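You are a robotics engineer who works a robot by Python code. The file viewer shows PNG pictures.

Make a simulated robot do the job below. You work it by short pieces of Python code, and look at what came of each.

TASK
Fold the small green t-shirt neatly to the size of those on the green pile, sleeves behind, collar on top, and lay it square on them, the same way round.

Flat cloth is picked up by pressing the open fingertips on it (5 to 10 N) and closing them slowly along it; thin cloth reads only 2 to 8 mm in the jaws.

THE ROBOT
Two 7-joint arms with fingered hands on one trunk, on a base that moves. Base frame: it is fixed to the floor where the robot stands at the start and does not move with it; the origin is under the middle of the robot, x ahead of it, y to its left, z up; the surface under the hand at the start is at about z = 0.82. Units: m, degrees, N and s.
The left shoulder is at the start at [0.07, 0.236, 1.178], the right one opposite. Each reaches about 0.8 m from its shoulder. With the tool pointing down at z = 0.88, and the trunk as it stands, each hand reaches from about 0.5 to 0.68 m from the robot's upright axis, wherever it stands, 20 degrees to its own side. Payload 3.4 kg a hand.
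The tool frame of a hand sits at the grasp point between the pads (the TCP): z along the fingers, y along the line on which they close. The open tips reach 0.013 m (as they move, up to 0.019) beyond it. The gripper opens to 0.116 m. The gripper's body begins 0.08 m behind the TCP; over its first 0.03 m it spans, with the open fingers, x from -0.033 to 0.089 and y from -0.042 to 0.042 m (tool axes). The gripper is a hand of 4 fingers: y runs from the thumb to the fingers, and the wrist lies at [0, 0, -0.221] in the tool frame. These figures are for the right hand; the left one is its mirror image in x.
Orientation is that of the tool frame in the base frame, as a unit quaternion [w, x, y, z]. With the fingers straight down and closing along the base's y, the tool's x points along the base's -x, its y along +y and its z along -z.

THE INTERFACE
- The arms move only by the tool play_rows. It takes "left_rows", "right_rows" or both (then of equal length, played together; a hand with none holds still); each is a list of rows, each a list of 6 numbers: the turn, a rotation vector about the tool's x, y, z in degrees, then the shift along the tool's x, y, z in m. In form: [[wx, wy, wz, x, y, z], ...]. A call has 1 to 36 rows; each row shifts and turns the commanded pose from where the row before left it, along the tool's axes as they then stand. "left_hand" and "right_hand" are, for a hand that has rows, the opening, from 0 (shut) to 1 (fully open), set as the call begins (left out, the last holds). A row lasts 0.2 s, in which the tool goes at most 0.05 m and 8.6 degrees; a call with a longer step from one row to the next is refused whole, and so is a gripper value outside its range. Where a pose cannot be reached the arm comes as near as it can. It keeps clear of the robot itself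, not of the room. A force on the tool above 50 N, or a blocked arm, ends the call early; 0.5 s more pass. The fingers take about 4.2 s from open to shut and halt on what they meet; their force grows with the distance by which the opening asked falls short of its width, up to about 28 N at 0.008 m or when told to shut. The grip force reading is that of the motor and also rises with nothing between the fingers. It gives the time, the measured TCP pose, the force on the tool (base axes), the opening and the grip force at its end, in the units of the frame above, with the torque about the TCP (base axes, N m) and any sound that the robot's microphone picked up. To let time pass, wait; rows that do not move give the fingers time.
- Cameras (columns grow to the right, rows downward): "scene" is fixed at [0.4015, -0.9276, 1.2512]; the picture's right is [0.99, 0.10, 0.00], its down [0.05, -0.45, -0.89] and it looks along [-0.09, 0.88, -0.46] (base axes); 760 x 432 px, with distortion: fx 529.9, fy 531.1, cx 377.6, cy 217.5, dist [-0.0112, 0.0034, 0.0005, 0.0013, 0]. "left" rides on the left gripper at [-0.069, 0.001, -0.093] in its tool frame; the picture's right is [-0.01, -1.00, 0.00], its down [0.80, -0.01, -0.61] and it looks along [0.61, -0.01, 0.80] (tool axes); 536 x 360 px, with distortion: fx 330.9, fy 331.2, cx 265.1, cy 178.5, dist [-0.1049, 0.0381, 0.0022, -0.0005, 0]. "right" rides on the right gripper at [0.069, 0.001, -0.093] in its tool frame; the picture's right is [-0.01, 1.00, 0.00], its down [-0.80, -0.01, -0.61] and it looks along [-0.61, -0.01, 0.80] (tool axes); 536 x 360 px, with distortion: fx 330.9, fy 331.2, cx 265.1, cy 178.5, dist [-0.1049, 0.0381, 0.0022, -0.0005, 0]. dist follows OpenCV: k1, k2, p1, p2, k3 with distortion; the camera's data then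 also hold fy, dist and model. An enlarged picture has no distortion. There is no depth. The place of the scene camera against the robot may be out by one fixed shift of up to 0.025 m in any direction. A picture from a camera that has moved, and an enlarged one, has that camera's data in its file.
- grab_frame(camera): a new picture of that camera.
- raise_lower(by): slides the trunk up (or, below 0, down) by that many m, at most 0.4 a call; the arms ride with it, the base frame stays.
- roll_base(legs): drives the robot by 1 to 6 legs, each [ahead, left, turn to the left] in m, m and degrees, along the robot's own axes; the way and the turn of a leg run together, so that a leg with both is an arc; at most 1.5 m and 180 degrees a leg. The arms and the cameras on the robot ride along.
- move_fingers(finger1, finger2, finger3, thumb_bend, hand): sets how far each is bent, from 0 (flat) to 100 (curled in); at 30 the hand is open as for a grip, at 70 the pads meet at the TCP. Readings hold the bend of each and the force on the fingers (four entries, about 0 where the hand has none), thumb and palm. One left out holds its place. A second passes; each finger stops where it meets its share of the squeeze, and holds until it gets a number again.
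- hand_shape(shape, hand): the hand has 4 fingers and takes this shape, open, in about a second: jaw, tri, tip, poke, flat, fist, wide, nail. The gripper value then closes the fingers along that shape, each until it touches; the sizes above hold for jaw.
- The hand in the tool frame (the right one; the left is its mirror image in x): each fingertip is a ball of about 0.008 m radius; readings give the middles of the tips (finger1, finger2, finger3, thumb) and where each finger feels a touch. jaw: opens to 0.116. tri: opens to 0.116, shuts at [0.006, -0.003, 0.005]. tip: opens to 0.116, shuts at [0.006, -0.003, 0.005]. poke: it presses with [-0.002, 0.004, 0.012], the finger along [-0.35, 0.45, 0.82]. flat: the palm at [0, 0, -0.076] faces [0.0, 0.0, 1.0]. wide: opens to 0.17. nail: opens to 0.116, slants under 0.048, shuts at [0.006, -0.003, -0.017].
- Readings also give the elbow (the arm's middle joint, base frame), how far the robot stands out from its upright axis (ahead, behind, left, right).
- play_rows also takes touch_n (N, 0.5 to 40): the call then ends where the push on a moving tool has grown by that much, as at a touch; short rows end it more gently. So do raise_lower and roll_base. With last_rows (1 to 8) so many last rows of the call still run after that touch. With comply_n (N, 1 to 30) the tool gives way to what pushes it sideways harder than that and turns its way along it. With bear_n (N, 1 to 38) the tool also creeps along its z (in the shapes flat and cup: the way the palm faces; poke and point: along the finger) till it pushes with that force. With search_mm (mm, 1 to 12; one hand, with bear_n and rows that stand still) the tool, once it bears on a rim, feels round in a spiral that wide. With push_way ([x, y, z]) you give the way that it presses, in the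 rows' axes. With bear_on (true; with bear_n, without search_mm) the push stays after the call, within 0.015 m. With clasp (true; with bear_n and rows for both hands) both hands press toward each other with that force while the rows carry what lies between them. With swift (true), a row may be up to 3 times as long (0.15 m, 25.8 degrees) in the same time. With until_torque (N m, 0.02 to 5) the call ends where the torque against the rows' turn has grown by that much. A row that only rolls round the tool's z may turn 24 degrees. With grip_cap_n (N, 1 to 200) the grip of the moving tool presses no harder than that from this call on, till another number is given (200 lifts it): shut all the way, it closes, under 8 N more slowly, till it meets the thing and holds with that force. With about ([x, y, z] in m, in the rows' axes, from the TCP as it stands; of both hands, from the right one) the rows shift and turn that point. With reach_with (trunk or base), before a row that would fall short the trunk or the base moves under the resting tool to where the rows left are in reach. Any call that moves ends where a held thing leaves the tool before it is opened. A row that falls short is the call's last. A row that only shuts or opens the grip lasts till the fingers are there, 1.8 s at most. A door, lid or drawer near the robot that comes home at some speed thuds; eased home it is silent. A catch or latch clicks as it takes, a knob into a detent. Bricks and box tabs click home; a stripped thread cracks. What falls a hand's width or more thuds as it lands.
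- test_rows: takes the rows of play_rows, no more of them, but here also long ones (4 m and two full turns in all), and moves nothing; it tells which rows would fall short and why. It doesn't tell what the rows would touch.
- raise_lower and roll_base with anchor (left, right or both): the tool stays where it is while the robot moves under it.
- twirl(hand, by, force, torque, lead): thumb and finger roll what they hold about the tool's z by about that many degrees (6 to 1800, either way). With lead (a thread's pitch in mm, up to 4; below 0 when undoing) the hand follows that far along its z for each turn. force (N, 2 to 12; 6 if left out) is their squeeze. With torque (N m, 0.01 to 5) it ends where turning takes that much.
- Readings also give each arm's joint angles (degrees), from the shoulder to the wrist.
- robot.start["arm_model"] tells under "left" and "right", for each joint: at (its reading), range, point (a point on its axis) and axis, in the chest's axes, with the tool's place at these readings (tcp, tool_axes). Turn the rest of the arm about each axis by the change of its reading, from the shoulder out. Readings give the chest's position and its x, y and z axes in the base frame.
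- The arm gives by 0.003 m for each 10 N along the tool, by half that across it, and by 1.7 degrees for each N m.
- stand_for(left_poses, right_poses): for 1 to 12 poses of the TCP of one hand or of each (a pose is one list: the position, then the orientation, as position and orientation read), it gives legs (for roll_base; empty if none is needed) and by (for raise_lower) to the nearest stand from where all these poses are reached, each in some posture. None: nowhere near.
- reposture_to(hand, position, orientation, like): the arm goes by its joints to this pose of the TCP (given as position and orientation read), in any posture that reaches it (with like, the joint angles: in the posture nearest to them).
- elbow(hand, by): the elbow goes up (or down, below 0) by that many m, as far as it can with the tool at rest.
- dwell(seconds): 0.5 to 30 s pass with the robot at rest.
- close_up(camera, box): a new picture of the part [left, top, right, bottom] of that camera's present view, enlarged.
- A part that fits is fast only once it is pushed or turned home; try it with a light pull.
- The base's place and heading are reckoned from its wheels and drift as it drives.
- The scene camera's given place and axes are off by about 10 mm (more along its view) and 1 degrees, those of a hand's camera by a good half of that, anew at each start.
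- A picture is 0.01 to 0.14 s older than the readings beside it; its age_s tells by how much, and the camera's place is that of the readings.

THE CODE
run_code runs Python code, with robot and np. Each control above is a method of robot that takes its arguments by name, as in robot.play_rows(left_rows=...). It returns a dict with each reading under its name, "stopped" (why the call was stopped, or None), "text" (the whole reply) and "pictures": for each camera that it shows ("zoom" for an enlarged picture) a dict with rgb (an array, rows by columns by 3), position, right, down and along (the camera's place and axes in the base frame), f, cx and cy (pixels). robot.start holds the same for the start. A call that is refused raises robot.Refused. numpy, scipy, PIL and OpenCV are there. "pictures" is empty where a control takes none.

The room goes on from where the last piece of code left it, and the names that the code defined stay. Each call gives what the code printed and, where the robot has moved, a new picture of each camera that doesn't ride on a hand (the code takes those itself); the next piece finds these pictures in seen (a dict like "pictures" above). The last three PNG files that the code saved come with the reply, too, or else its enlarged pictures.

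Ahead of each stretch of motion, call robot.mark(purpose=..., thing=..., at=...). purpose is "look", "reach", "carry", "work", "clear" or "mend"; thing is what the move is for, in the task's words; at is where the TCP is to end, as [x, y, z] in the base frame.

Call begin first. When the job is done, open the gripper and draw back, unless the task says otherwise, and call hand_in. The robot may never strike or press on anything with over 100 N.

Request:
begin()

```text
The code runs in /workdir/runs/start0.
t: 0.0
left_position: [0.4066, -0.0645, 1.105]
left_orientation: [-0.001, 0.0, 1.0, 0.001]
left_wrist_force: [0.0, 0.0, 0.0]
left_wrist_torque: [0.0, 0.0, 0.0]
left_opening: 0.1159
left_grip_force: 0.0
left_shape: jaw
left_bend: [30.0, 30.0, 30.0, 30.0]
left_finger forces: [0.0, 0.1, 0.0, 0.1, 0.0, 0.0]
left_fingertips: [[-0.0194, 0.0659, 0.0051], [0.019, 0.0658, 0.0044], [0.0195, -0.0663, 0.0054], [-0.0187, -0.0658, 0.0055]]
left_joint angles: [110.7, 4.2, -86.3, 82.3, -70.1, 97.6, -9.9]
left_elbow: [0.326, 0.228, 1.277]
right_position: [0.281, -0.383, 1.1128]
right_orientation: [0.0, -0.001, 1.0, 0.0]
right_wrist_force: [0.0, 0.0, 0.0]
right_wrist_torque: [0.0, 0.0, 0.0]
right_opening: 0.1159
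right_grip_force: 0.0
right_shape: jaw
right_bend: [30.0, 30.0, 30.0, 30.0]
right_finger forces: [0.0, 0.0, 0.1, 0.0, 0.0, 0.0]
right_fingertips: [[0.0189, 0.0663, 0.0051], [-0.0189, 0.0664, 0.0056], [-0.0181, -0.0662, 0.0049], [0.0186, -0.0661, 0.0049]]
right_joint angles: [44.5, 123.5, -22.7, 129.6, -55.3, 94.0, 111.6]
right_elbow: [-0.01, -0.47, 1.298]
trunk travel left (down, up): [-0.685, 0.255]
robot x, y, heading: [-0.0017, 0.0022, -0.1]
stands out: [0.5, 0.26, 0.3, 0.55]
chest position: [0.0021, -0.0019, 1.1782]
chest axes: [[1.0, 0.0, -0.0018], [0.0, 1.0, 0.0016], [0.0018, -0.0016, 1.0]]
at 0 s; pictures: scene
```

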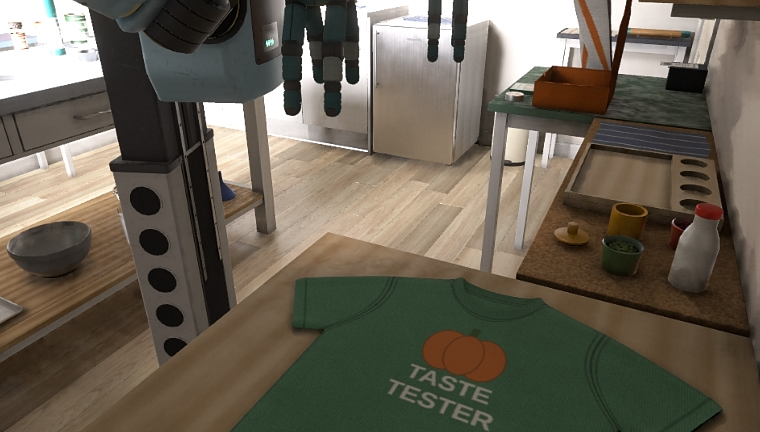

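```python
from PIL import Image
import json
print(robot.start.keys())
for c in ['left','right','scene']:
    r=robot.grab_frame(camera=c)
    p=r['pictures'][c]
    print(c,{k:v for k,v in p.items() if k!='rgb'})
    Image.fromarray(p['rgb']).save(f'{c}0.png')
print(robot.start['arm_model'])
```

```text
dict_keys(['stopped', 'text', 't', 'left_position', 'left_orientation', 'left_wrist_force', 'left_wrist_torque', 'left_opening', 'left_grip_force', 'left_shape', 'left_bend', 'left_finger forces', 'left_fingertips', 'left_joint angles', 'left_elbow', 'right_position', 'right_orientation', 'right_wrist_force', 'right_wrist_torque', 'right_opening', 'right_grip_force', 'right_shape', 'right_bend', 'right_finger forces', 'right_fingertips', 'right_joint angles', 'right_elbow', 'trunk travel left (down, up)', 'robot x, y, heading', 'stands out', 'chest position', 'chest axes', 'pictures', 'arm_model'])
left {'position': array([ 0.475 , -0.0641,  1.1976]), 'right': array([ 0.01  , -1.    , -0.0019]), 'down': array([-0.7941, -0.009 ,  0.6078]), 'along': array([-0.6078, -0.0046, -0.7941]), 'f': 330.9, 'cx': 265.1, 'cy': 178.5, 'fy': 331.2, 'dist': array([-0.1049,  0.0381,  0.0022, -0.0005,  0.    ]), 'model': 'radial', 'age_s': 0.094}
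right {'position': array([ 0.2118, -0.3822,  1.2052]), 'right': array([0.0081, 1.    , 0.001 ]), 'down': array([ 0.795 , -0.0071,  0.6065]), 'along': array([ 0.6065, -0.0041, -0.7951]), 'f': 330.9, 'cx': 265.1, 'cy': 178.5, 'fy': 331.2, 'dist': array([-0.1049,  0.0381,  0.0022, -0.0005,  0.    ]), 'model': 'radial', 'age_s': 0.065}
scene {'position': array([ 0.4015, -0.9276,  1.2512]), 'right': array([0.9945, 0.1047, 0.    ]), 'down': array([ 0.0478, -0.4538, -0.8898]), 'along': array([-0.0932,  0.8849, -0.4563]), 'f': 529.9, 'cx': 377.6, 'cy': 217.5, 'fy': 531.1, 'dist': array([-0.0112,  0.0034,  0.0005,  0.0013,  0.    ]), 'model': 'radial', 'age_s': 0.083}
{'left': {'at': [110.74, 4.23, -86.31, 82.31, -70.06, 97.61, -9.86], 'range': [[-66.0, 170.0], [-23.0, 147.0], [-147.0, 147.0], [2.0, 144.0], [-164.0, 164.0], [-115.0, 115.0], [-172.0, 172.0]], 'point': [[0.0679, 0.1711, -0.0001], [0.0679, 0.238, -0.0002], [0.1443, 0.2441, 0.0289], [0.3241, 0.2298, 0.0994], [0.3669, 0.1409, 0.1222], [0.4021, -0.0605, 0.15], [0.4022, -0.0606, 0.095]], 'axis': [[0.0, -1.0, 0.0016], [-0.3558, 0.0015, 0.9346], [-0.932, -0.0743, -0.3547], [0.3595, -0.0657, -0.9308], [-0.1702, 0.9762, -0.1347], [0.9851, 0.1721, 0.002], [-0.0023, 0.0019, 1.0]], 'slides': [False, False, False, False, False, False, False], 'tcp': [0.4026, -0.061, -0.0715], 'tool_axes': [[-1.0, -0.0008, -0.0023], [-0.0008, 1.0, -0.0019], [0.0023, -0.0019, -1.0]]}, 'right': {'at': [44.49, 123.47, -22.71, 129.62, -55.32, 93.97, 111.59], 'range': [[-66.0, 170.0], [-23.0, 147.0], [-147.0, 147.0], [2.0, 144.0], [-164.0, 164.0], [-115.0, 115.0], [-172.0, 172.0]], 'point': [[0.0679, -0.1673, 0.0005], [0.0679, -0.2342, 0.0006], [0.0361, -0.3026, 0.0329], [-0.0127, -0.4683, 0.1204], [0.0849, -0.4548, 0.1436], [0.2762, -0.3788, 0.1583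], [0.2764, -0.379, 0.1033]], 'axis': [[0.0, -1.0, 0.0016], [-0.7121, -0.0011, -0.7021], [-0.3872, -0.8336, 0.394], [-0.2654, 0.51, 0.8182], [0.927, 0.3682, 0.0712], [-0.3689, 0.9295, -0.0037], [0.0032, -0.0027, -1.0]], 'slides': [False, False, False, False, False, False, False], 'tcp': [0.2769, -0.3794, -0.0631], 'tool_axes': [[-1.0, -0.0009, -0.0032], [-0.0009, 1.0, -0.0027], [0.0032, -0.0027, -1.0]]}}
at 0 s; pictures: left0.png, right0.png, scene0.png
```

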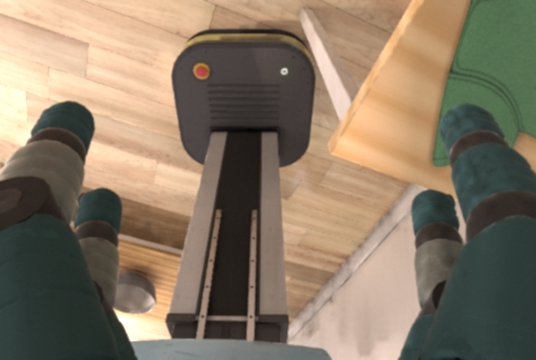

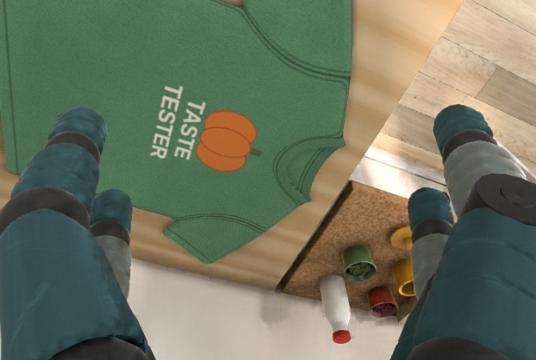

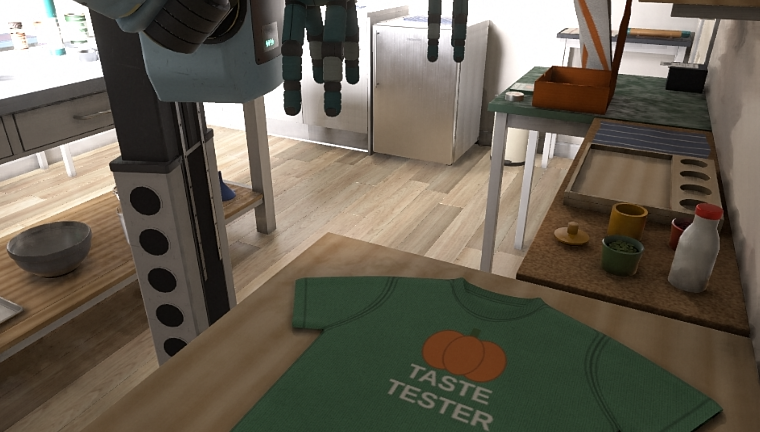

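```python
import cv2
from scipy.spatial.transform import Rotation as Rot
def K(p): return np.array([[p['f'],0,p['cx']],[0,p.get('fy',p['f']),p['cy']],[0,0,1.]])
def D(p): return np.array(p['dist'],float) if p.get('dist') is not None else np.zeros(5)
def Rm(p): return np.array([p['right'],p['down'],p['along']],float)
def proj(p,X):
    X=np.atleast_2d(X); c=(X-np.array(p['position']))@Rm(p).T
    x=c[:,0]/c[:,2]; y=c[:,1]/c[:,2]; k=D(p); r2=x*x+y*y
    f=1+k[0]*r2+k[1]*r2*r2+k[4]*r2**3
    xd=x*f+2*k[2]*x*y+k[3]*(r2+2*x*x); yd=y*f+k[2]*(r2+2*y*y)+2*k[3]*x*y
    Kk=K(p); uv=np.stack([Kk[0,0]*xd+Kk[0,2],Kk[1,1]*yd+Kk[1,2]],1)
    uv[(c[:,2]<=0.01)|(r2>1.6)]=-1e4
    return uv
def ray(p,uv):
    uv=np.array(uv,float).reshape(-1,1,2)
    n=cv2.undistortPointsIter(uv,K(p),D(p),None,None,(3,50,1e-9)).reshape(-1,2)
    d=np.c_[n,np.ones(len(n))]@Rm(p)
    return d/np.linalg.norm(d,axis=1,keepdims=True)
def bp(p,uv,z=0.82):
    d=ray(p,uv); o=np.array(p['position']); t=(z-o[2])/d[:,2]
    return o+d*t[:,None]
def ortho(p,z=0.82,xr=(-0.1,1.1),yr=(-1.2,0.0),res=0.00125,grid=0.1):
    # picture: up = +x, left = +y
    xs=np.arange(xr[1],xr[0],-res); ys=np.arange(yr[1],yr[0],-res)
    Y,X=np.meshgrid(ys,xs)
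    uv=proj(p,np.c_[X.ravel(),Y.ravel(),np.full(X.size,z)]).astype(np.float32)
    im=cv2.remap(p['rgb'],uv[:,0].reshape(X.shape),uv[:,1].reshape(X.shape),cv2.INTER_CUBIC)
    im=np.ascontiguousarray(im)
    if grid:
        ov=im.copy()
        for x in np.arange(np.ceil(xr[0]/grid)*grid,xr[1],grid):
            r=int(round((xr[1]-x)/res)); cv2.line(ov,(0,r),(im.shape[1],r),(255,255,0),1); cv2.putText(im,f'x{x:.2f}',(2,r-2),0,0.4,(255,255,255),1);cv2.putText(ov,f'x{x:.2f}',(2,r-2),0,0.4,(255,255,255),1)
        for y in np.arange(np.ceil(yr[0]/grid)*grid,yr[1],grid):
            c=int(round((yr[1]-y)/res)); cv2.line(ov,(c,0),(c,im.shape[0]),(255,255,0),1); cv2.putText(im,f'y{y:.2f}',(c+2,12),0,0.4,(255,255,255),1);cv2.putText(ov,f'y{y:.2f}',(c+2,12),0,0.4,(255,255,255),1)
        im=cv2.addWeighted(im,0.7,ov,0.3,0)
    return im
def save(im,n): Image.fromarray(im).save(n)
def grab(c): return robot.grab_frame(camera=c)['pictures'][c]
P0={c:grab(c) for c in ['left','right','scene']}
for c in P0: save(ortho(P0[c]),f'o_{c}.png')
```

```text
at 0 s; pictures: o_left.png, o_right.png, o_scene.png
```

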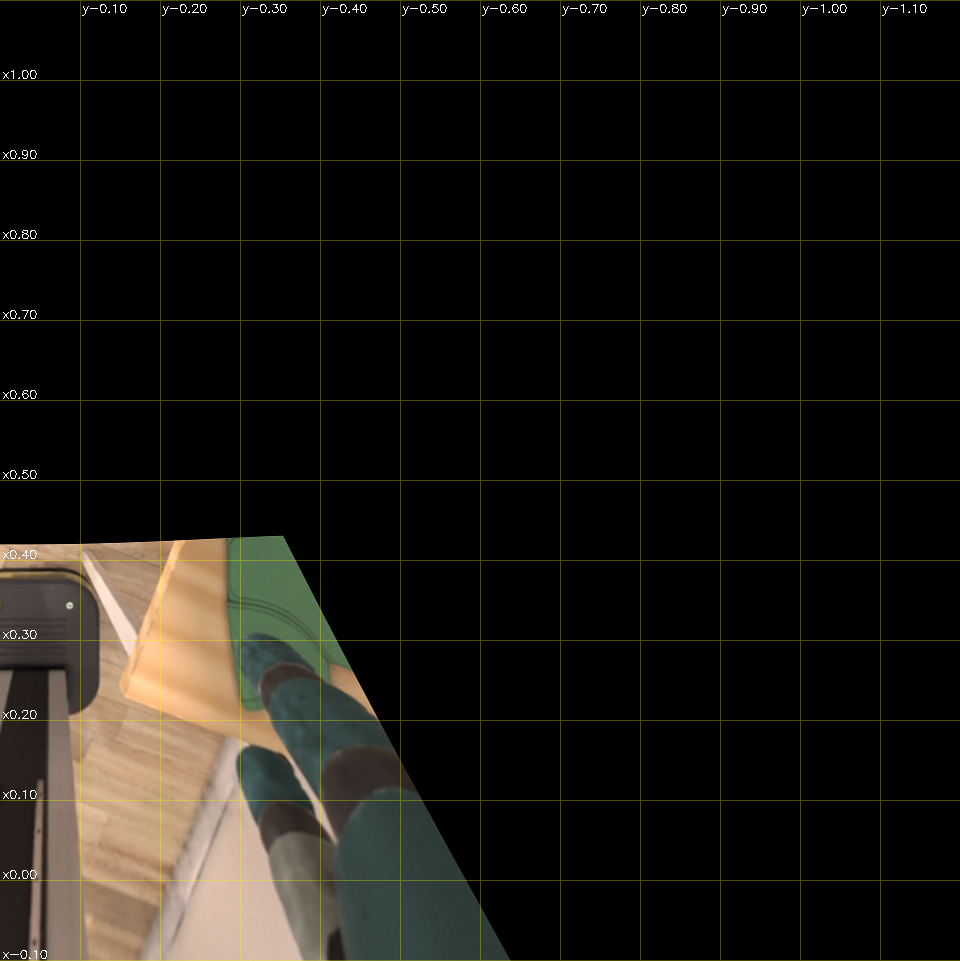

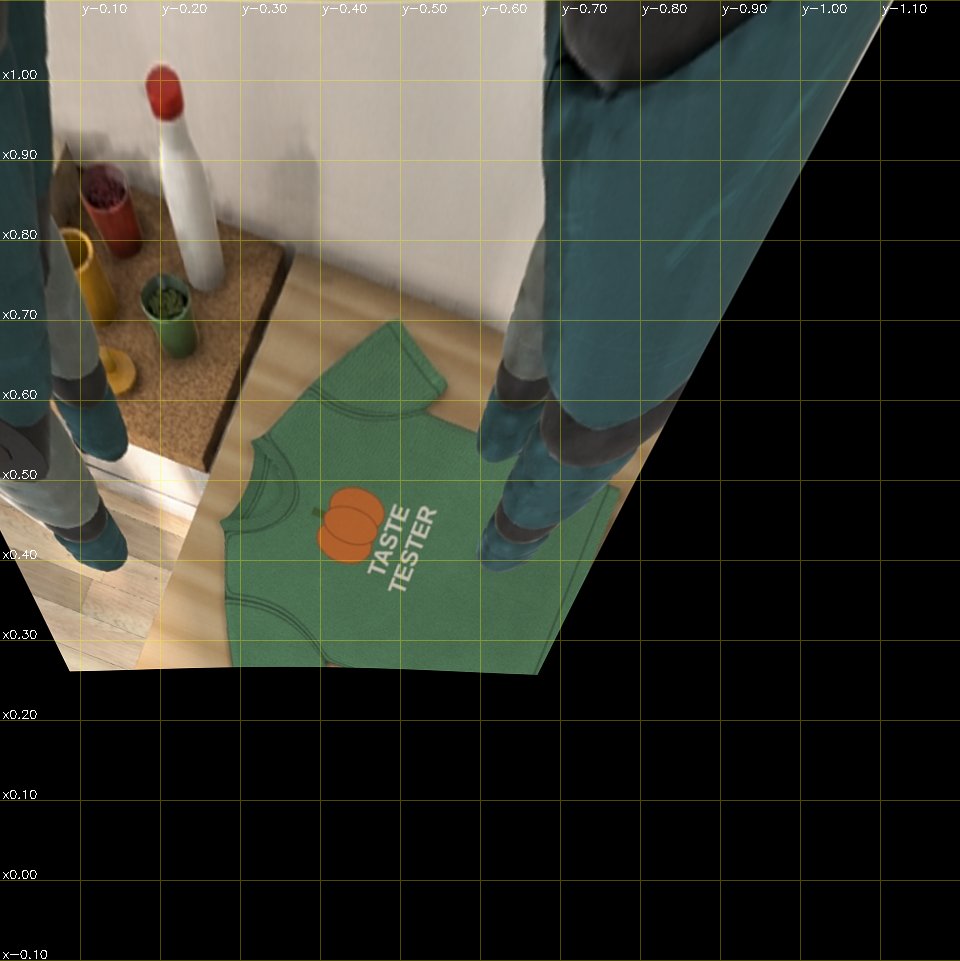

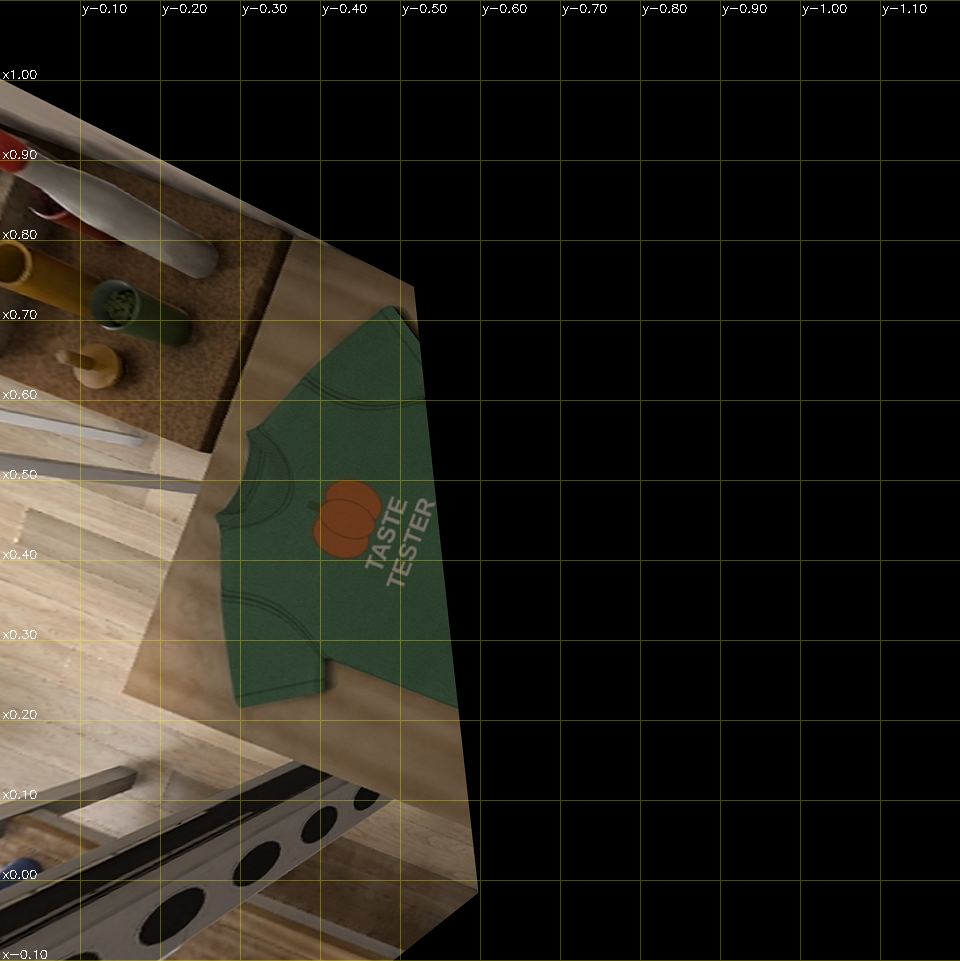

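```python
save(ortho(P0['left'],z=0.0,xr=(-1.8,0.8),yr=(-1.5,1.1),res=0.003,grid=0.2),'fl_left.png')
save(ortho(P0['scene'],z=0.0,xr=(-1.8,1.4),yr=(-0.6,2.6),res=0.004,grid=0.2),'fl_scene.png')
z=robot.close_up(camera='scene',box=[460,0,760,200])['pictures']['zoom']
save(z['rgb'],'z1.png'); print({k:v for k,v in z.items() if k!='rgb'}, z['rgb'].shape)
```

```text
{'position': array([ 0.4015, -0.9276,  1.2512]), 'right': array([0.9945, 0.1047, 0.    ]), 'down': array([ 0.0478, -0.4538, -0.8898]), 'along': array([-0.0932,  0.8849, -0.4563]), 'f': 1146.4, 'cx': -71.6, 'cy': 471.9, 'age_s': 0.083} (434, 760, 3)
at 0 s; pictures: fl_left.png, fl_scene.png, z1.png
```

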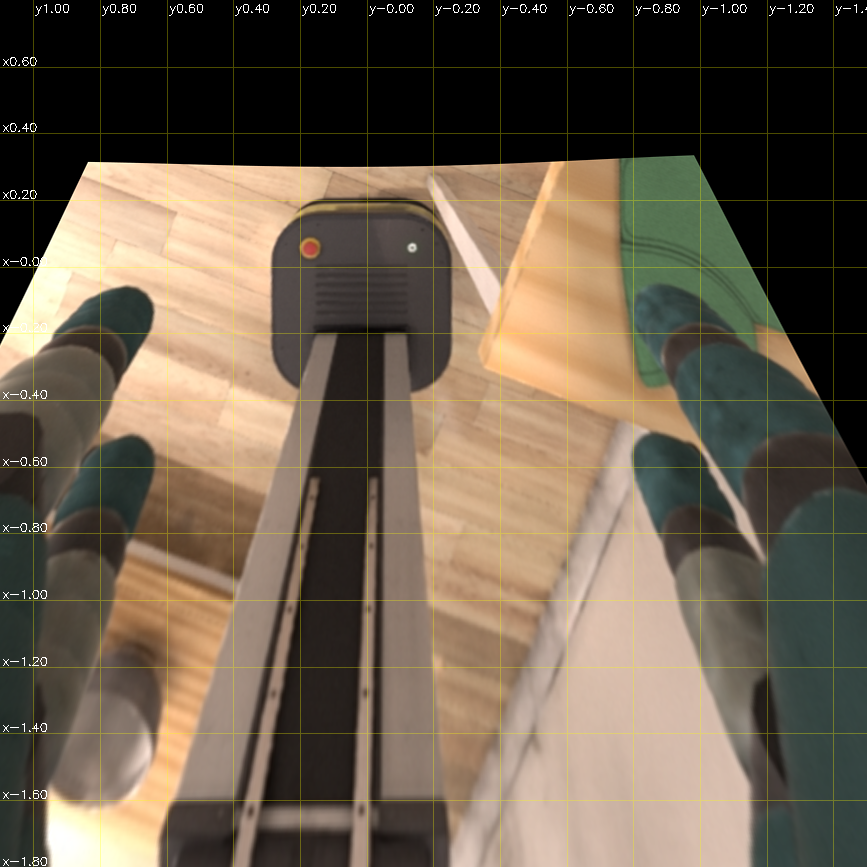

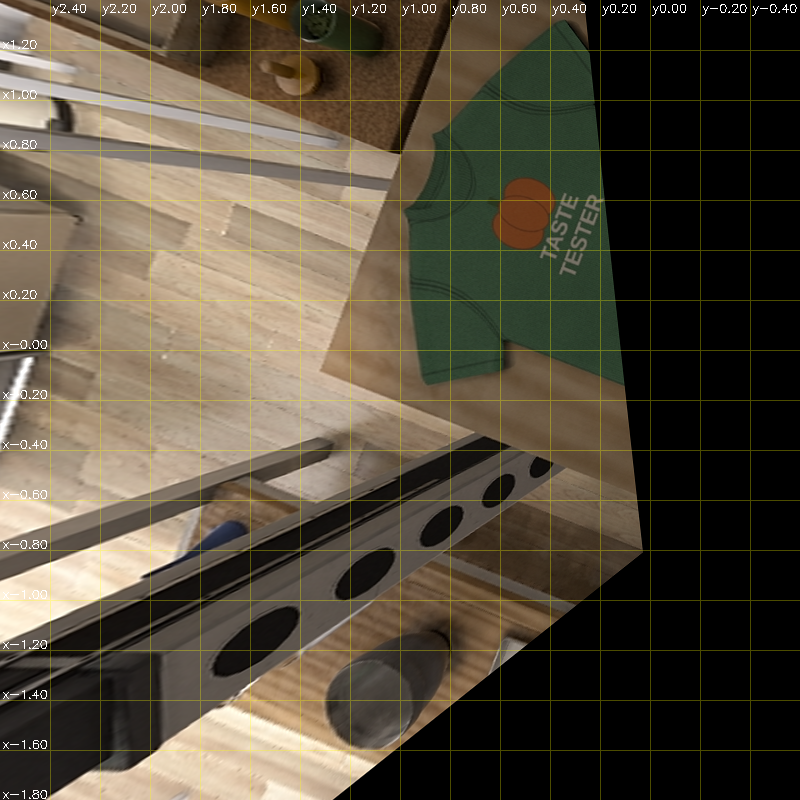

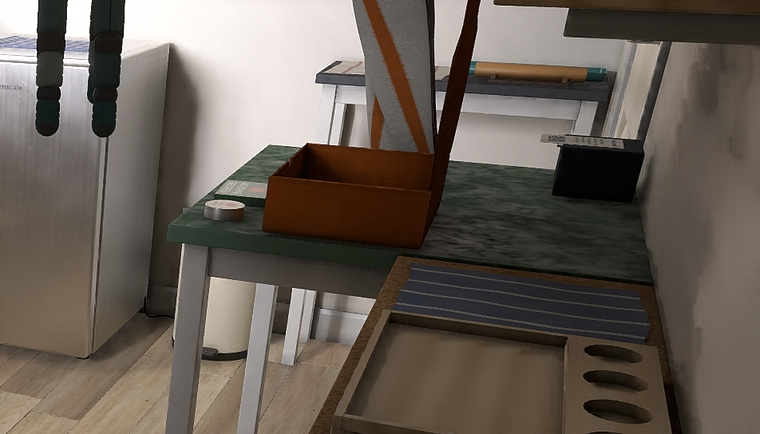

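```python
TH=np.radians(-21.0)
U=np.array([np.cos(TH),np.sin(TH),0]); V=np.array([-np.sin(TH),np.cos(TH),0]); Z=np.array([0,0,1.])
def W(u,v,z): return u*U+v*V+z*Z
def T(X): X=np.array(X); return np.stack([X@U,X@V,X@Z],-1)
def q2R(q): return Rot.from_quat([q[1],q[2],q[3],q[0]])
def R2q(R): x,y,z,w=R.as_quat(); return [w,x,y,z]
R0=q2R([0,0,1,0])
def Rdown(yaw): return Rot.from_euler('z',yaw,degrees=True)*R0   # yaw in base frame
S=dict(robot.start)
def upd(r,show=True):
    global S
    S.update({k:v for k,v in r.items() if k!='pictures'})
    if show:
        print('t',r.get('t'),'stopped',r.get('stopped'))
        for h in ['left','right']:
            if h+'_position' in r:
                print(' ',h,'uvz',np.round(T(r[h+'_position']),4),'yaw/tilt',np.round((q2R(r[h+'_orientation'])*R0.inv()).as_euler('ZYX',degrees=True)-[np.degrees(TH),0,0],1),'F',np.round(T(r[h+'_wrist_force']),1),'open',r[h+'_opening'],'grip',r[h+'_grip_force'],'elb',np.round(T(r[h+'_elbow']),3),'j',np.round(r[h+'_joint angles']).astype(int).tolist())
        print('  base',r.get('robot x, y, heading'),'out',r.get('stands out'),'chest z',r.get('chest position',[0,0,0])[2])
    return r
def pose(h): return np.array(S[h+'_position'],float), q2R(S[h+'_orientation'])
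def to_rows(p0,Rr0,ps,Rs):
    rows=[];p,R=p0,Rr0
    for pn,Rn in zip(ps,Rs):
        rows.append(list(np.degrees((R.inv()*Rn).as_rotvec()))+list(R.inv().apply(pn-p)))
        p,R=pn,Rn
    return [[float(round(x,5)) for x in r] for r in rows]
def line(h,p1,R1,n,ease=True):
    p0,Ra=pose(h); rv=(R1*Ra.inv()).as_rotvec()
    s=np.arange(1,n+1)/n
    if ease: s=0.5*s+0.5*(0.5-0.5*np.cos(np.pi*s))
    return to_rows(p0,Ra,[p0+(np.array(p1)-p0)*k for k in s],[Rot.from_rotvec(rv*k)*Ra for k in s])
Lr=line('left',[0.46,0.19,1.09],Rdown(90),14); Rr=line('right',[0.46,-0.20,1.09],Rdown(90),14)
print(np.abs(np.array(Lr)).max(0),np.abs(np.array(Rr)).max(0))
print(robot.test_rows(left_rows=Lr,right_rows=Rr)['text'])
```

```text
[1.644e-02 0.000e+00 8.221e+00 2.088e-02 1.809e-02 1.380e-03] [0.00000e+00 0.00000e+00 8.21054e+00 2.33800e-02 1.00600e-02 2.08000e-03]
every row is in reach
left fingertips at the last pose, as now bent (base frame): [[0.393, 0.21, 1.085], [0.393, 0.172, 1.085], [0.525, 0.172, 1.085], [0.525, 0.21, 1.085]]
right fingertips at the last pose, as now bent (base frame): [[0.393, -0.218, 1.086], [0.393, -0.18, 1.086], [0.525, -0.18, 1.086], [0.525, -0.218, 1.086]]
at 0 s; pictures: scene
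```

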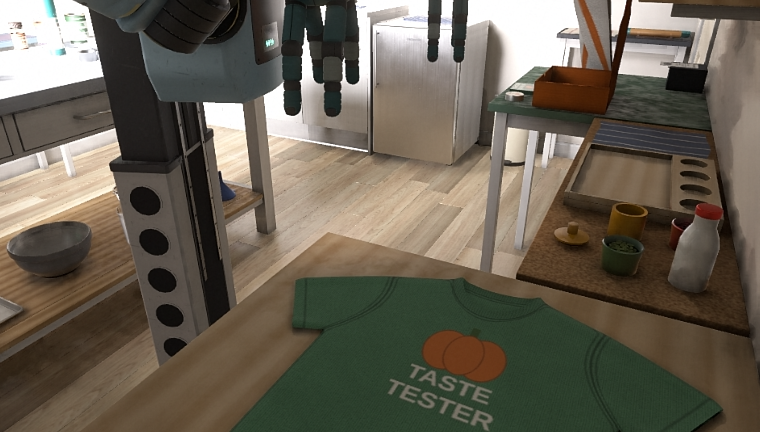

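```python
robot.mark(purpose='reach',thing='small green t-shirt',at=[0.46,0.19,1.02])
Lr=line('left',[0.46,0.19,1.02],Rdown(90),14); Rr=line('right',[0.46,-0.20,1.02],Rdown(90),14)
r=upd(robot.play_rows(left_rows=Lr,right_rows=Rr))
print(r['text']); print(r['pictures'].keys())
P1={c:grab(c) for c in ['left','right']}
for c in P1: save(P1[c]['rgb'],f'{c}1.png')
```

```text
t 4.1 stopped None
  left uvz [0.3599 0.3424 1.0199] yaw/tilt [1.108e+02 2.000e-01 1.000e-01] F [0.5 0.2 0.3] open 0.1159 grip 0.0 elb [0.09  0.49  1.238] j [109, 49, -101, 106, -77, 90, 55]
  right uvz [ 0.5001 -0.021   1.0209] yaw/tilt [110.9   0.2   0.2] F [-0.8  0.7 -0.1] open 0.1159 grip 0.1 elb [ 0.366 -0.284  1.324] j [-44, 140, 45, 106, -60, 72, 47]
  base [-0.0017, 0.0022, -0.1] out [0.54, 0.26, 0.49, 0.47] chest z 1.1787
t: 4.1
left_position: [0.4587, 0.1907, 1.0199]
left_orientation: [-0.002, -0.706, 0.708, -0.001]
left_wrist_force: [0.5, 0.0, 0.3]
left_wrist_torque: [0.01, 0.08, -0.01]
left_opening: 0.1159
left_grip_force: 0.0
left_shape: jaw
left_bend: [30.0, 30.0, 30.0, 30.0]
left_finger forces: [0.0, 0.0, 0.0, 0.0, 0.1, 0.0]
left_fingertips: [[-0.0194, 0.0659, 0.0051], [0.019, 0.0658, 0.0044], [0.0195, -0.0663, 0.0054], [-0.0187, -0.0658, 0.0055]]
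left_joint angles: [109.0, 49.4, -101.4, 106.1, -77.3, 89.5, 55.2]
left_elbow: [0.26, 0.425, 1.238]
right_position: [0.4594, -0.1988, 1.0209]
right_orientation: [-0.002, -0.707, 0.708, 0.0]
right_wrist_force: [-0.5, 0.9, -0.1]
right_wrist_torque: [-0.15, -0.07, 0.0]
right_opening: 0.1159
right_grip_force: 0.1
right_shape: jaw
right_bend: [30.0, 30.0, 30.0, 30.0]
right_finger forces: [0.1, 0.1, 0.0, 0.1, 0.0, 0.0]
right_fingertips: [[0.0189, 0.0663, 0.0051], [-0.0189, 0.0664, 0.0056], [-0.0181, -0.0662, 0.0049], [0.0186, -0.0661, 0.0049]]
right_joint angles: [-44.2, 140.0, 45.1, 106.0, -59.6, 72.1, 47.4]
right_elbow: [0.24, -0.396, 1.324]
left joints allow a turn about the tool's z of: [220.0, -120.0]
right joints allow a turn about the tool's z of: [130.0, -220.0]
trunk travel left (down, up): [-0.685, 0.255]
robot x, y, heading: [-0.0017, 0.0022, -0.1]
stands out: [0.54, 0.26, 0.49, 0.47]
chest position: [0.0032, 0.0, 1.1787]
chest axes: [[1.0, 0.0, -0.0027], [0.0, 1.0, 0.0], [0.0027, 0.0, 1.0]]
dict_keys([])
at 4 s; pictures: scene, left1.png, right1.png
```

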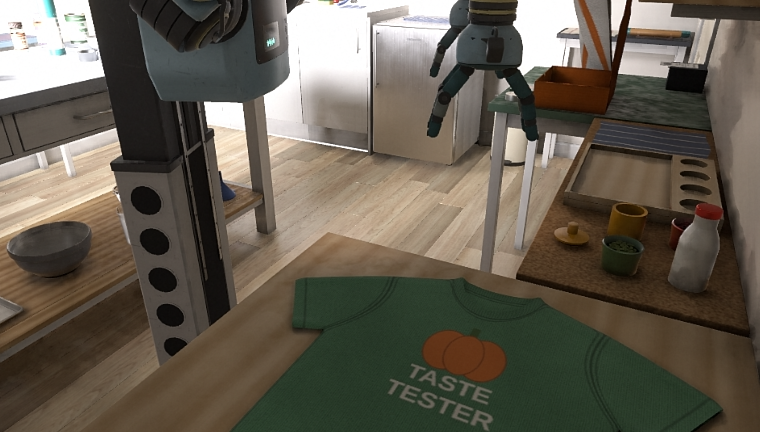

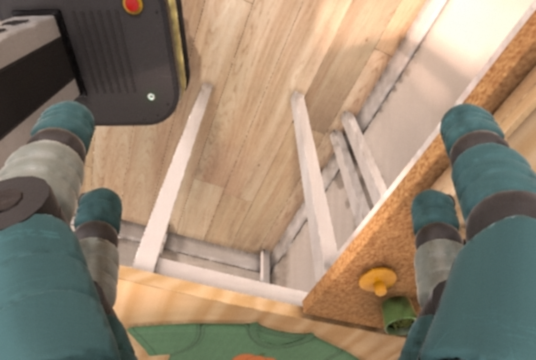

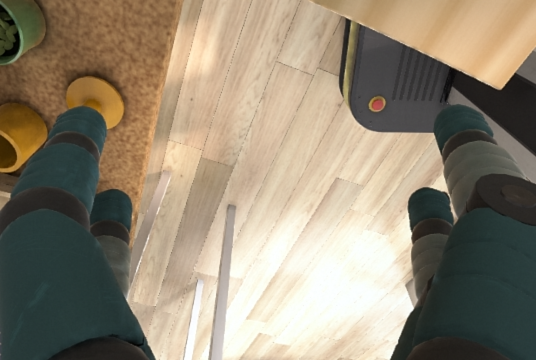

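```python
p=P1['left']
print('wall floor line',T(bp(p,[(122,222),(170,233),(258,251)],0.0)))
print('back wall floor',T(bp(p,[(275,250),(365,105),(430,5)],0.0)))
print('legs',T(bp(p,[(208,84),(265,251),(297,92),(335,132),(347,114)],0.0)))
z=robot.close_up(camera='left',box=[100,170,380,360])['pictures']['zoom']; save(z['rgb'],'z1.png')
def orthoT(p,z=0.82,ur=(0.2,0.95),vr=(-0.95,0.0),res=0.001,grid=0.05):
    us=np.arange(ur[1],ur[0],-res); vs=np.arange(vr[1],vr[0],-res)
    Vv,Uu=np.meshgrid(vs,us)
    X=Uu.reshape(-1,1)*U+Vv.reshape(-1,1)*V+z*Z
    uv=proj(p,X).astype(np.float32)
    im=np.ascontiguousarray(cv2.remap(p['rgb'],uv[:,0].reshape(Uu.shape),uv[:,1].reshape(Uu.shape),cv2.INTER_CUBIC))
    if grid:
        ov=im.copy()
        for x in np.arange(np.ceil(ur[0]/grid)*grid,ur[1],grid):
            r=int(round((ur[1]-x)/res)); cv2.line(ov,(0,r),(im.shape[1],r),(255,255,0),1)
            for a in (im,ov): cv2.putText(a,f'{x:.2f}',(2,r-2),0,0.38,(255,255,255),1)
        for y in np.arange(np.ceil(vr[0]/grid)*grid,vr[1],grid):
            c=int(round((vr[1]-y)/res)); cv2.line(ov,(c,0),(c,im.shape[0]),(255,255,0),1)
            for a in (im,ov): cv2.putText(a,f'{y:.2f}',(c+2,12),0,0.38,(255,255,255),1)
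        im=cv2.addWeighted(im,0.78,ov,0.22,0)
    return im
save(orthoT(P1['left'],z=0,ur=(-0.4,1.2),vr=(-1.2,0.5),res=0.002,grid=0.1),'fl.png')
save(orthoT(P0['right']),'o_r.png')
```

```text
wall floor line [[ 0.09747235 -0.88676701  0.        ]
 [ 0.33160389 -0.87373789  0.        ]
 [ 0.78008342 -0.83806505  0.        ]]
back wall floor [[ 0.85811678 -0.79905262  0.        ]
 [ 0.86095285  0.06110186  0.        ]
 [ 0.87477615  0.43841359  0.        ]]
legs [[ 0.30451427 -0.0729693   0.        ]
 [ 0.8134291  -0.82493725  0.        ]
 [ 0.60806023  0.01313537  0.        ]
 [ 0.81199063 -0.0809382   0.        ]
 [ 0.81718161  0.00379393  0.        ]]
at 4 s; pictures: z1.png, fl.png, o_r.png
```

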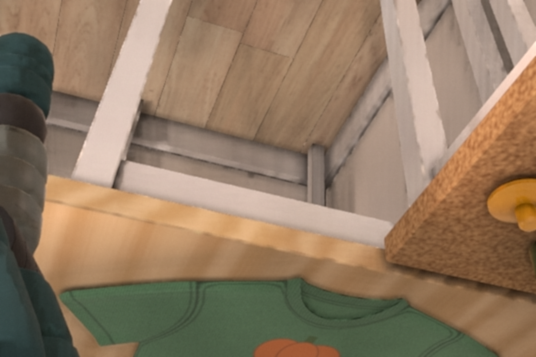

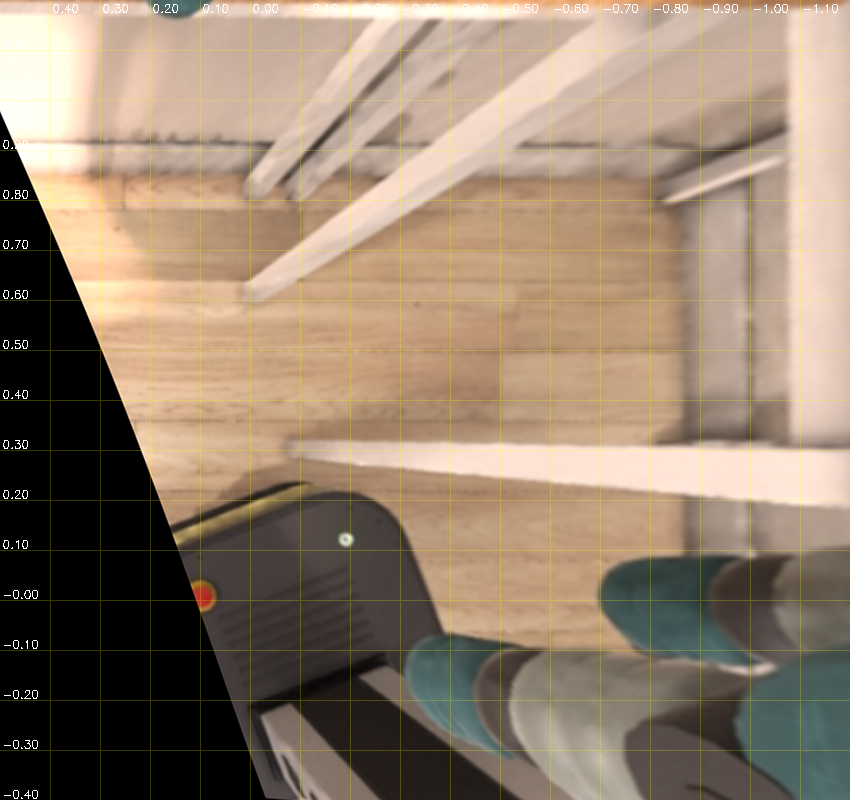

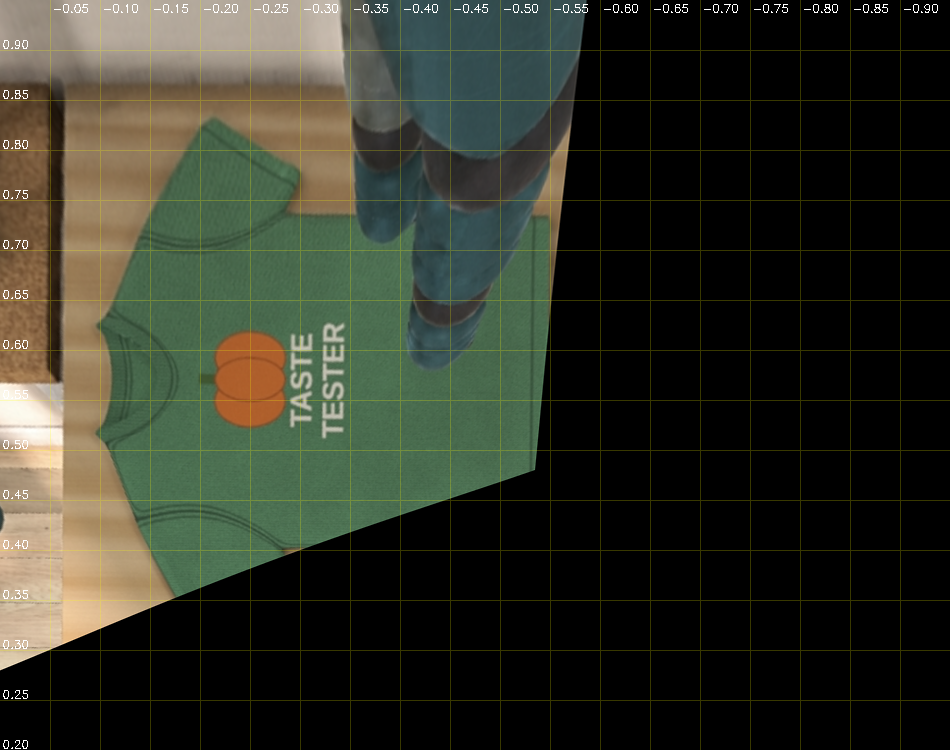

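```python
robot.mark(purpose='reach',thing='small green t-shirt',at=[float(x) for x in W(0.46,-0.09,1.14)])
r=upd(robot.raise_lower(by=0.12))
d=W(0.0,-0.28,0)[:2]-np.array(S['robot x, y, heading'][:2]); th=np.radians(-20.9)
a=Rot.from_euler('z',-th/2).apply([d[0],d[1],0])/np.sinc(th/2/np.pi)
print(a)
r=upd(robot.roll_base(legs=[[float(a[0]),float(a[1]),-20.9]]))
P2={c:grab(c) for c in ['left','right']}
for c in P2: save(P2[c]['rgb'],f'{c}2.png')
save(orthoT(P2['left']),'o_l.png')
```

```text
t 6.2 stopped None
  left uvz [0.3602 0.3437 1.1393] yaw/tilt [110.8   0.2   0.2] F [ 0.   0.  -0.1] open 0.1159 grip 0.1 elb [0.09  0.491 1.358] j [109, 49, -102, 106, -77, 89, 55]
  right uvz [ 0.5006 -0.0213  1.1397] yaw/tilt [110.9   0.2   0.2] F [-1.2 -0.2 -0.1] open 0.1159 grip 0.0 elb [ 0.366 -0.285  1.442] j [-44, 140, 45, 106, -60, 72, 47]
  base [-0.0017, 0.0022, -0.1] out [0.54, 0.26, 0.49, 0.47] chest z 1.2978
[-0.04946916 -0.2786643   0.        ]
t 8.3 stopped None
  left uvz [ 0.4625 -0.0881  1.1388] yaw/tilt [89.2  0.3  0.2] F [ 0.4 -0.   0. ] open 0.1159 grip 0.1 elb [0.266 0.145 1.358] j [109, 49, -102, 106, -77, 89, 55]
  right uvz [ 0.4582 -0.4782  1.141 ] yaw/tilt [89.2  0.3  0.4] F [-0.2  0.  -0.5] open 0.1159 grip 0.1 elb [ 0.235 -0.678  1.443] j [-44, 140, 45, 106, -60, 72, 48]
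  base [-0.0954, -0.2562, -21.5] out [0.54, 0.26, 0.5, 0.47] chest z 1.2977
at 8 s; pictures: scene, left2.png, right2.png, o_l.png
```

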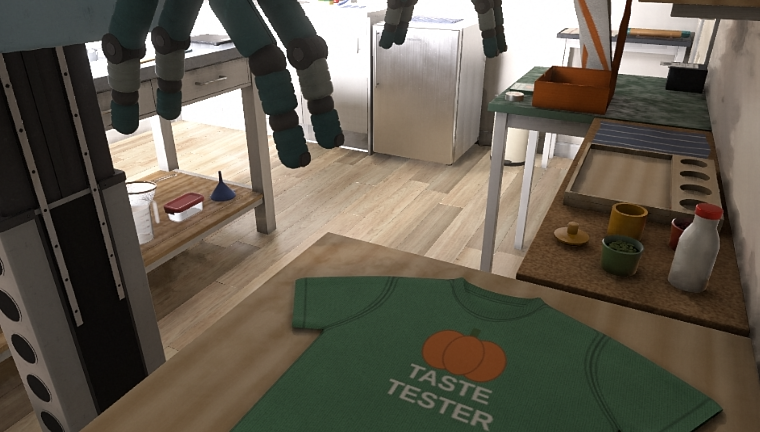

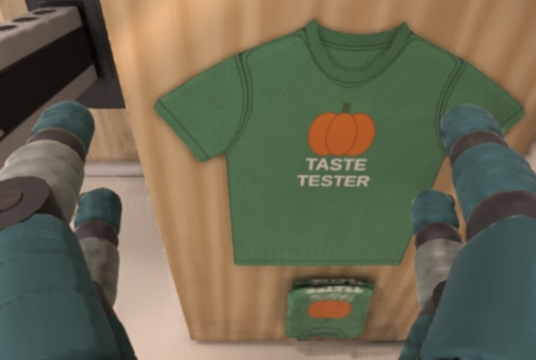

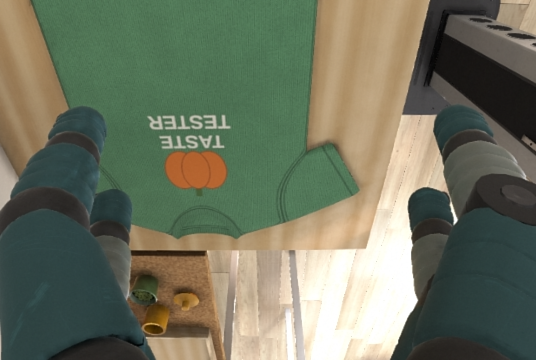

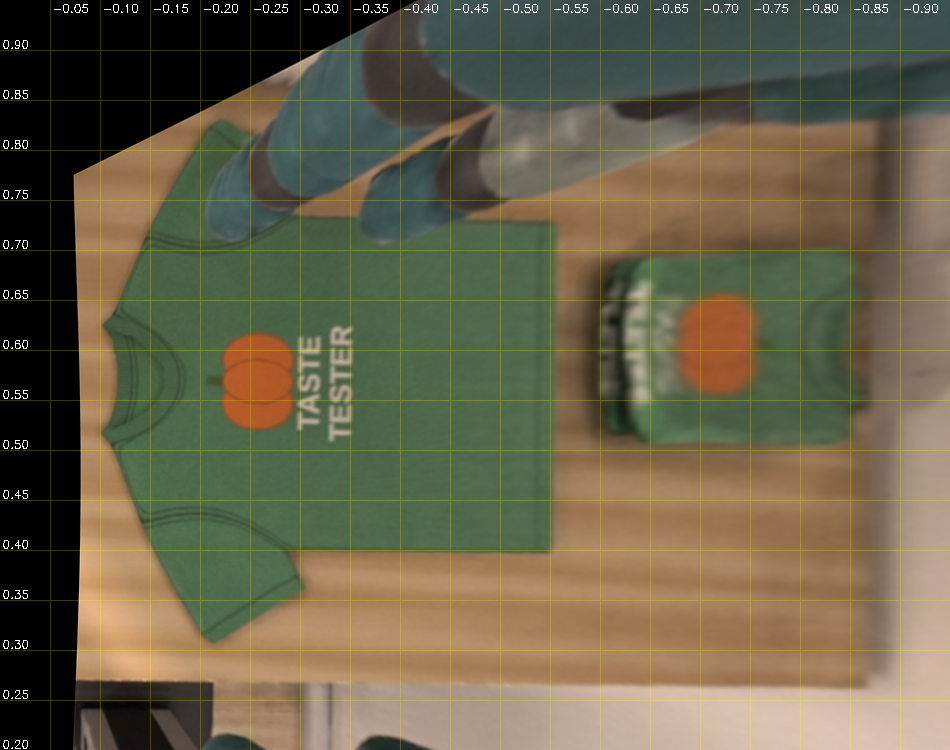

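```python
zp=robot.close_up(camera='left',box=[270,265,395,350])['pictures']['zoom']; save(zp['rgb'],'z1.png')
ZP=zp
save(cv2.resize(zp['rgb'],None,fx=2,fy=2,interpolation=cv2.INTER_CUBIC),'z1.png')
save(orthoT(zp,z=0.85,ur=(0.45,0.75),vr=(-0.9,-0.5),res=0.0004,grid=0.02),'o_p.png')
print({k:v for k,v in zp.items() if k!='rgb'})
save(orthoT(P2['right'],vr=(-0.6,0.0)),'o_r.png')
```

```text
{'position': array([ 0.4251, -0.1834,  1.2311]), 'right': array([ 0.9318, -0.3631, -0.0033]), 'down': array([-0.2856, -0.7384,  0.611 ]), 'along': array([-0.2244, -0.5683, -0.7916]), 'f': 1301.3, 'cx': -7.5, 'cy': -341.6, 'age_s': 0.086}
at 8 s; pictures: z1.png, o_p.png, o_r.png
```

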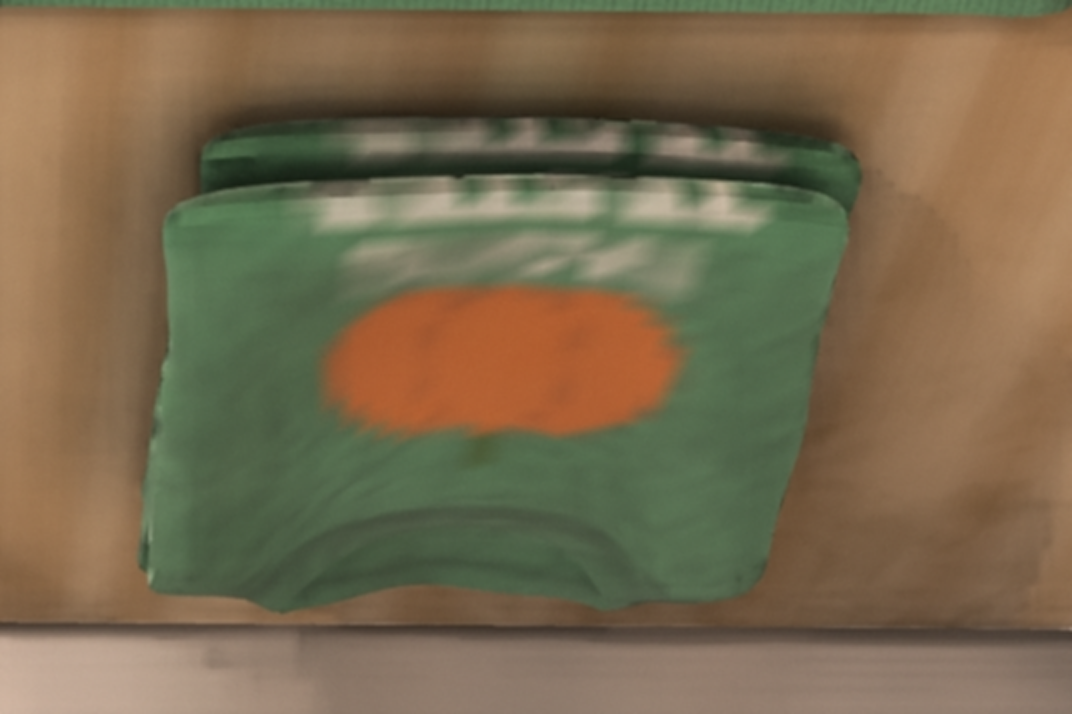

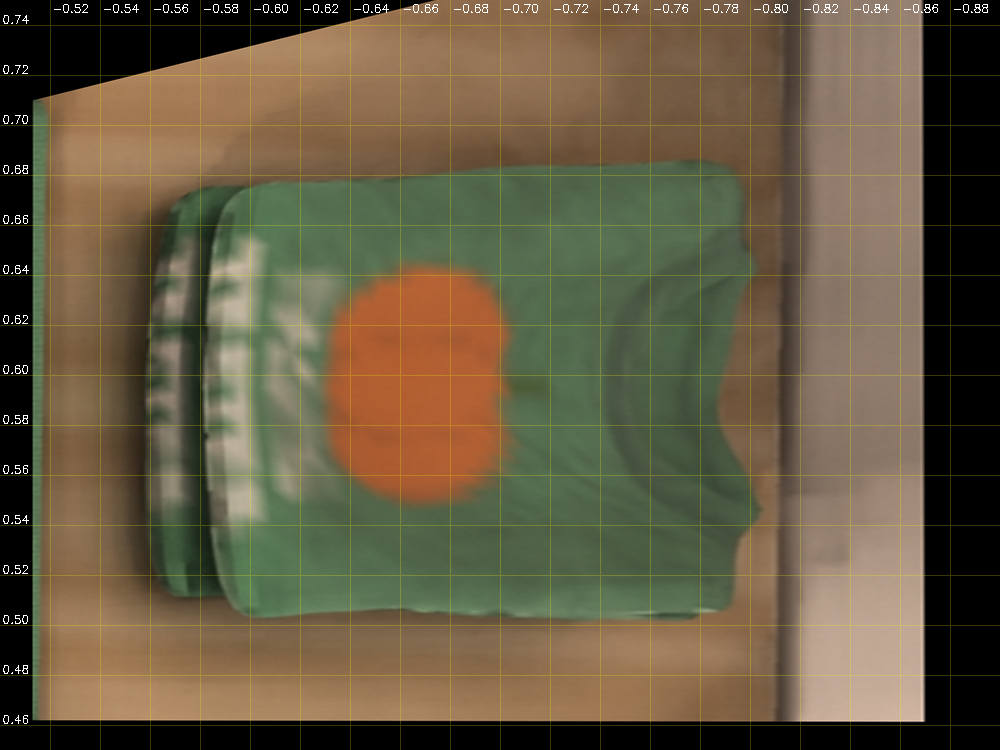

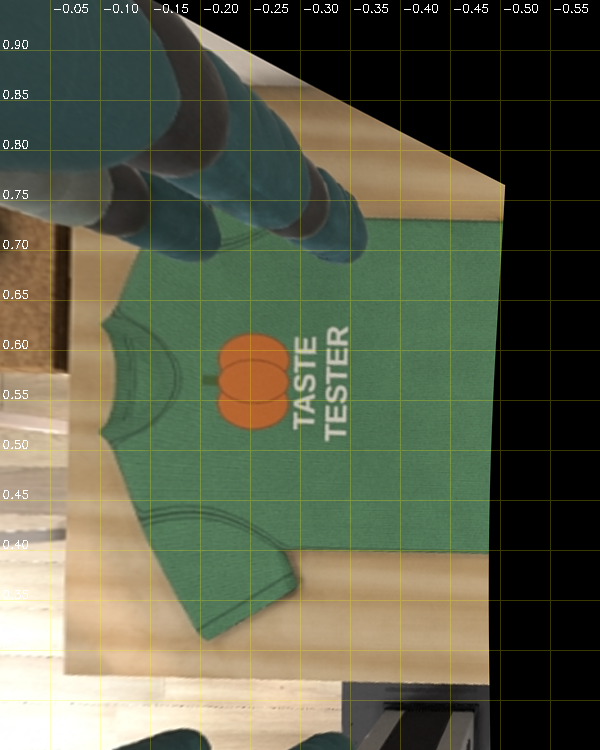

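```python
AM=robot.start['arm_model']
from scipy.optimize import least_squares
def fk(h,q):
    m=AM[h]; pts=np.array(m['point']+[m['tcp']],float); ax=np.array(m['axis'],float); R=Rot.from_matrix(np.array(m['tool_axes']).T)
    for i in range(7):
        r=Rot.from_rotvec(ax[i]/np.linalg.norm(ax[i])*np.radians(q[i]-m['at'][i]))
        pts[i+1:]=pts[i]+r.apply(pts[i+1:]-pts[i]); 
        if i<6: ax[i+1:]=r.apply(ax[i+1:])
        R=r*R
    return pts,R
def chest(): return np.array(S['chest position']),Rot.from_matrix(np.array(S['chest axes']).T)
for h in ['left','right']:
    pts,R=fk(h,S[h+'_joint angles']); c,Rc=chest()
    print(h,np.round(c+Rc.apply(pts[-1]),4),S[h+'_position'],np.round(c+Rc.apply(pts[3]),3),S[h+'_elbow'],np.round(np.degrees((Rc*R*pose(h)[1].inv()).as_rotvec()),2))
def ik(h,p,R,q0,elb_y=None,w=0.0005):
    rg=np.array(AM[h]['range'])
    def f(q):
        pts,Rr=fk(h,q)
        e=list((pts[-1]-p)*100)+list((Rr*R.inv()).as_rotvec()*30)+list(w*(q-q0))
        if elb_y is not None: e.append((pts[3][1]-elb_y)*3)
        return e
    s=least_squares(f,np.clip(q0,rg[:,0]+1,rg[:,1]-1),bounds=(rg[:,0],rg[:,1]))
    pts,Rr=fk(h,s.x)
    return s.x,np.linalg.norm(pts[-1]-p),np.degrees((Rr*R.inv()).magnitude()),pts
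q0=np.array([40,20,-30,90,-70,90,60.])
for z in [0.82,0.95,1.0]:
  for ey in [-0.26,-0.30,-0.34]:
    q,e,a,pts=ik('right',np.array([0.53,-0.18,z-1.298]),Rdown(90),q0,ey)
    print(z,ey,np.round(q),round(e,4),round(a,1),np.round(pts[3],3))
```

```text
left [ 0.3993 -0.2462  1.1394] [0.4002, -0.248, 1.1388] [0.304 0.045 1.356] [0.3, 0.04, 1.358] [-0.23 -0.07 -0.08]
right [ 0.255  -0.6086  1.142 ] [0.2564, -0.6106, 1.141] [-0.018 -0.712  1.444] [-0.023, -0.717, 1.443] [-0.16 -0.1  -0.06]
0.82 -0.26 [  33.    8.  -27.   58. -159.   87.   18.] 0.0 0.0 [ 0.24  -0.262 -0.212]
0.82 -0.3 [  42.   19.  -51.   58. -137.   80.   28.] 0.0 0.0 [ 0.26  -0.301 -0.185]
0.82 -0.34 [  59.   25.  -87.   59. -109.   67.   37.] 0.0 0.0 [ 0.293 -0.324 -0.13 ]
0.95 -0.26 [  35.    8.  -19.   79. -162.  110.   18.] 0.0 0.0 [ 0.247 -0.261 -0.206]
0.95 -0.3 [  40.   17.  -32.   79. -146.  106.   27.] 0.0 0.0 [ 0.257 -0.301 -0.188]
0.95 -0.34 [  49.   27.  -51.   79. -128.   98.   36.] 0.0 0.0 [ 0.272 -0.341 -0.15 ]
1.0 -0.26 [  42.   14.  -26.   83. -150.  115.   25.] 0.0 0.0 [ 0.266 -0.289 -0.182]
1.0 -0.3 [  43.   17.  -30.   83. -145.  113.   28.] 0.0 0.0 [ 0.268 -0.301 -0.175]
1.0 -0.34 [  52.   27.  -46.   83. -128.  105.   37.] 0.0 0.0 [ 0.279 -0.341 -0.14 ]
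at 8 s; pictures: none, as the robot has not moved
```

```python
save(ortho(P0['left'],z=0.227,xr=(-0.35,0.35),yr=(-0.35,0.35),res=0.001,grid=0.05),'b.png')
save(orthoT(P1['left'],z=0.0,ur=(0.1,0.45),vr=(-0.35,0.15),res=0.0006,grid=0.05),'leg.png')
save(orthoT(P2['right'],z=0.227,ur=(-0.2,0.45),vr=(-0.5,0.15),res=0.001,grid=0.05),'b2.png')
```

```text
at 8 s; pictures: b.png, leg.png, b2.png
```

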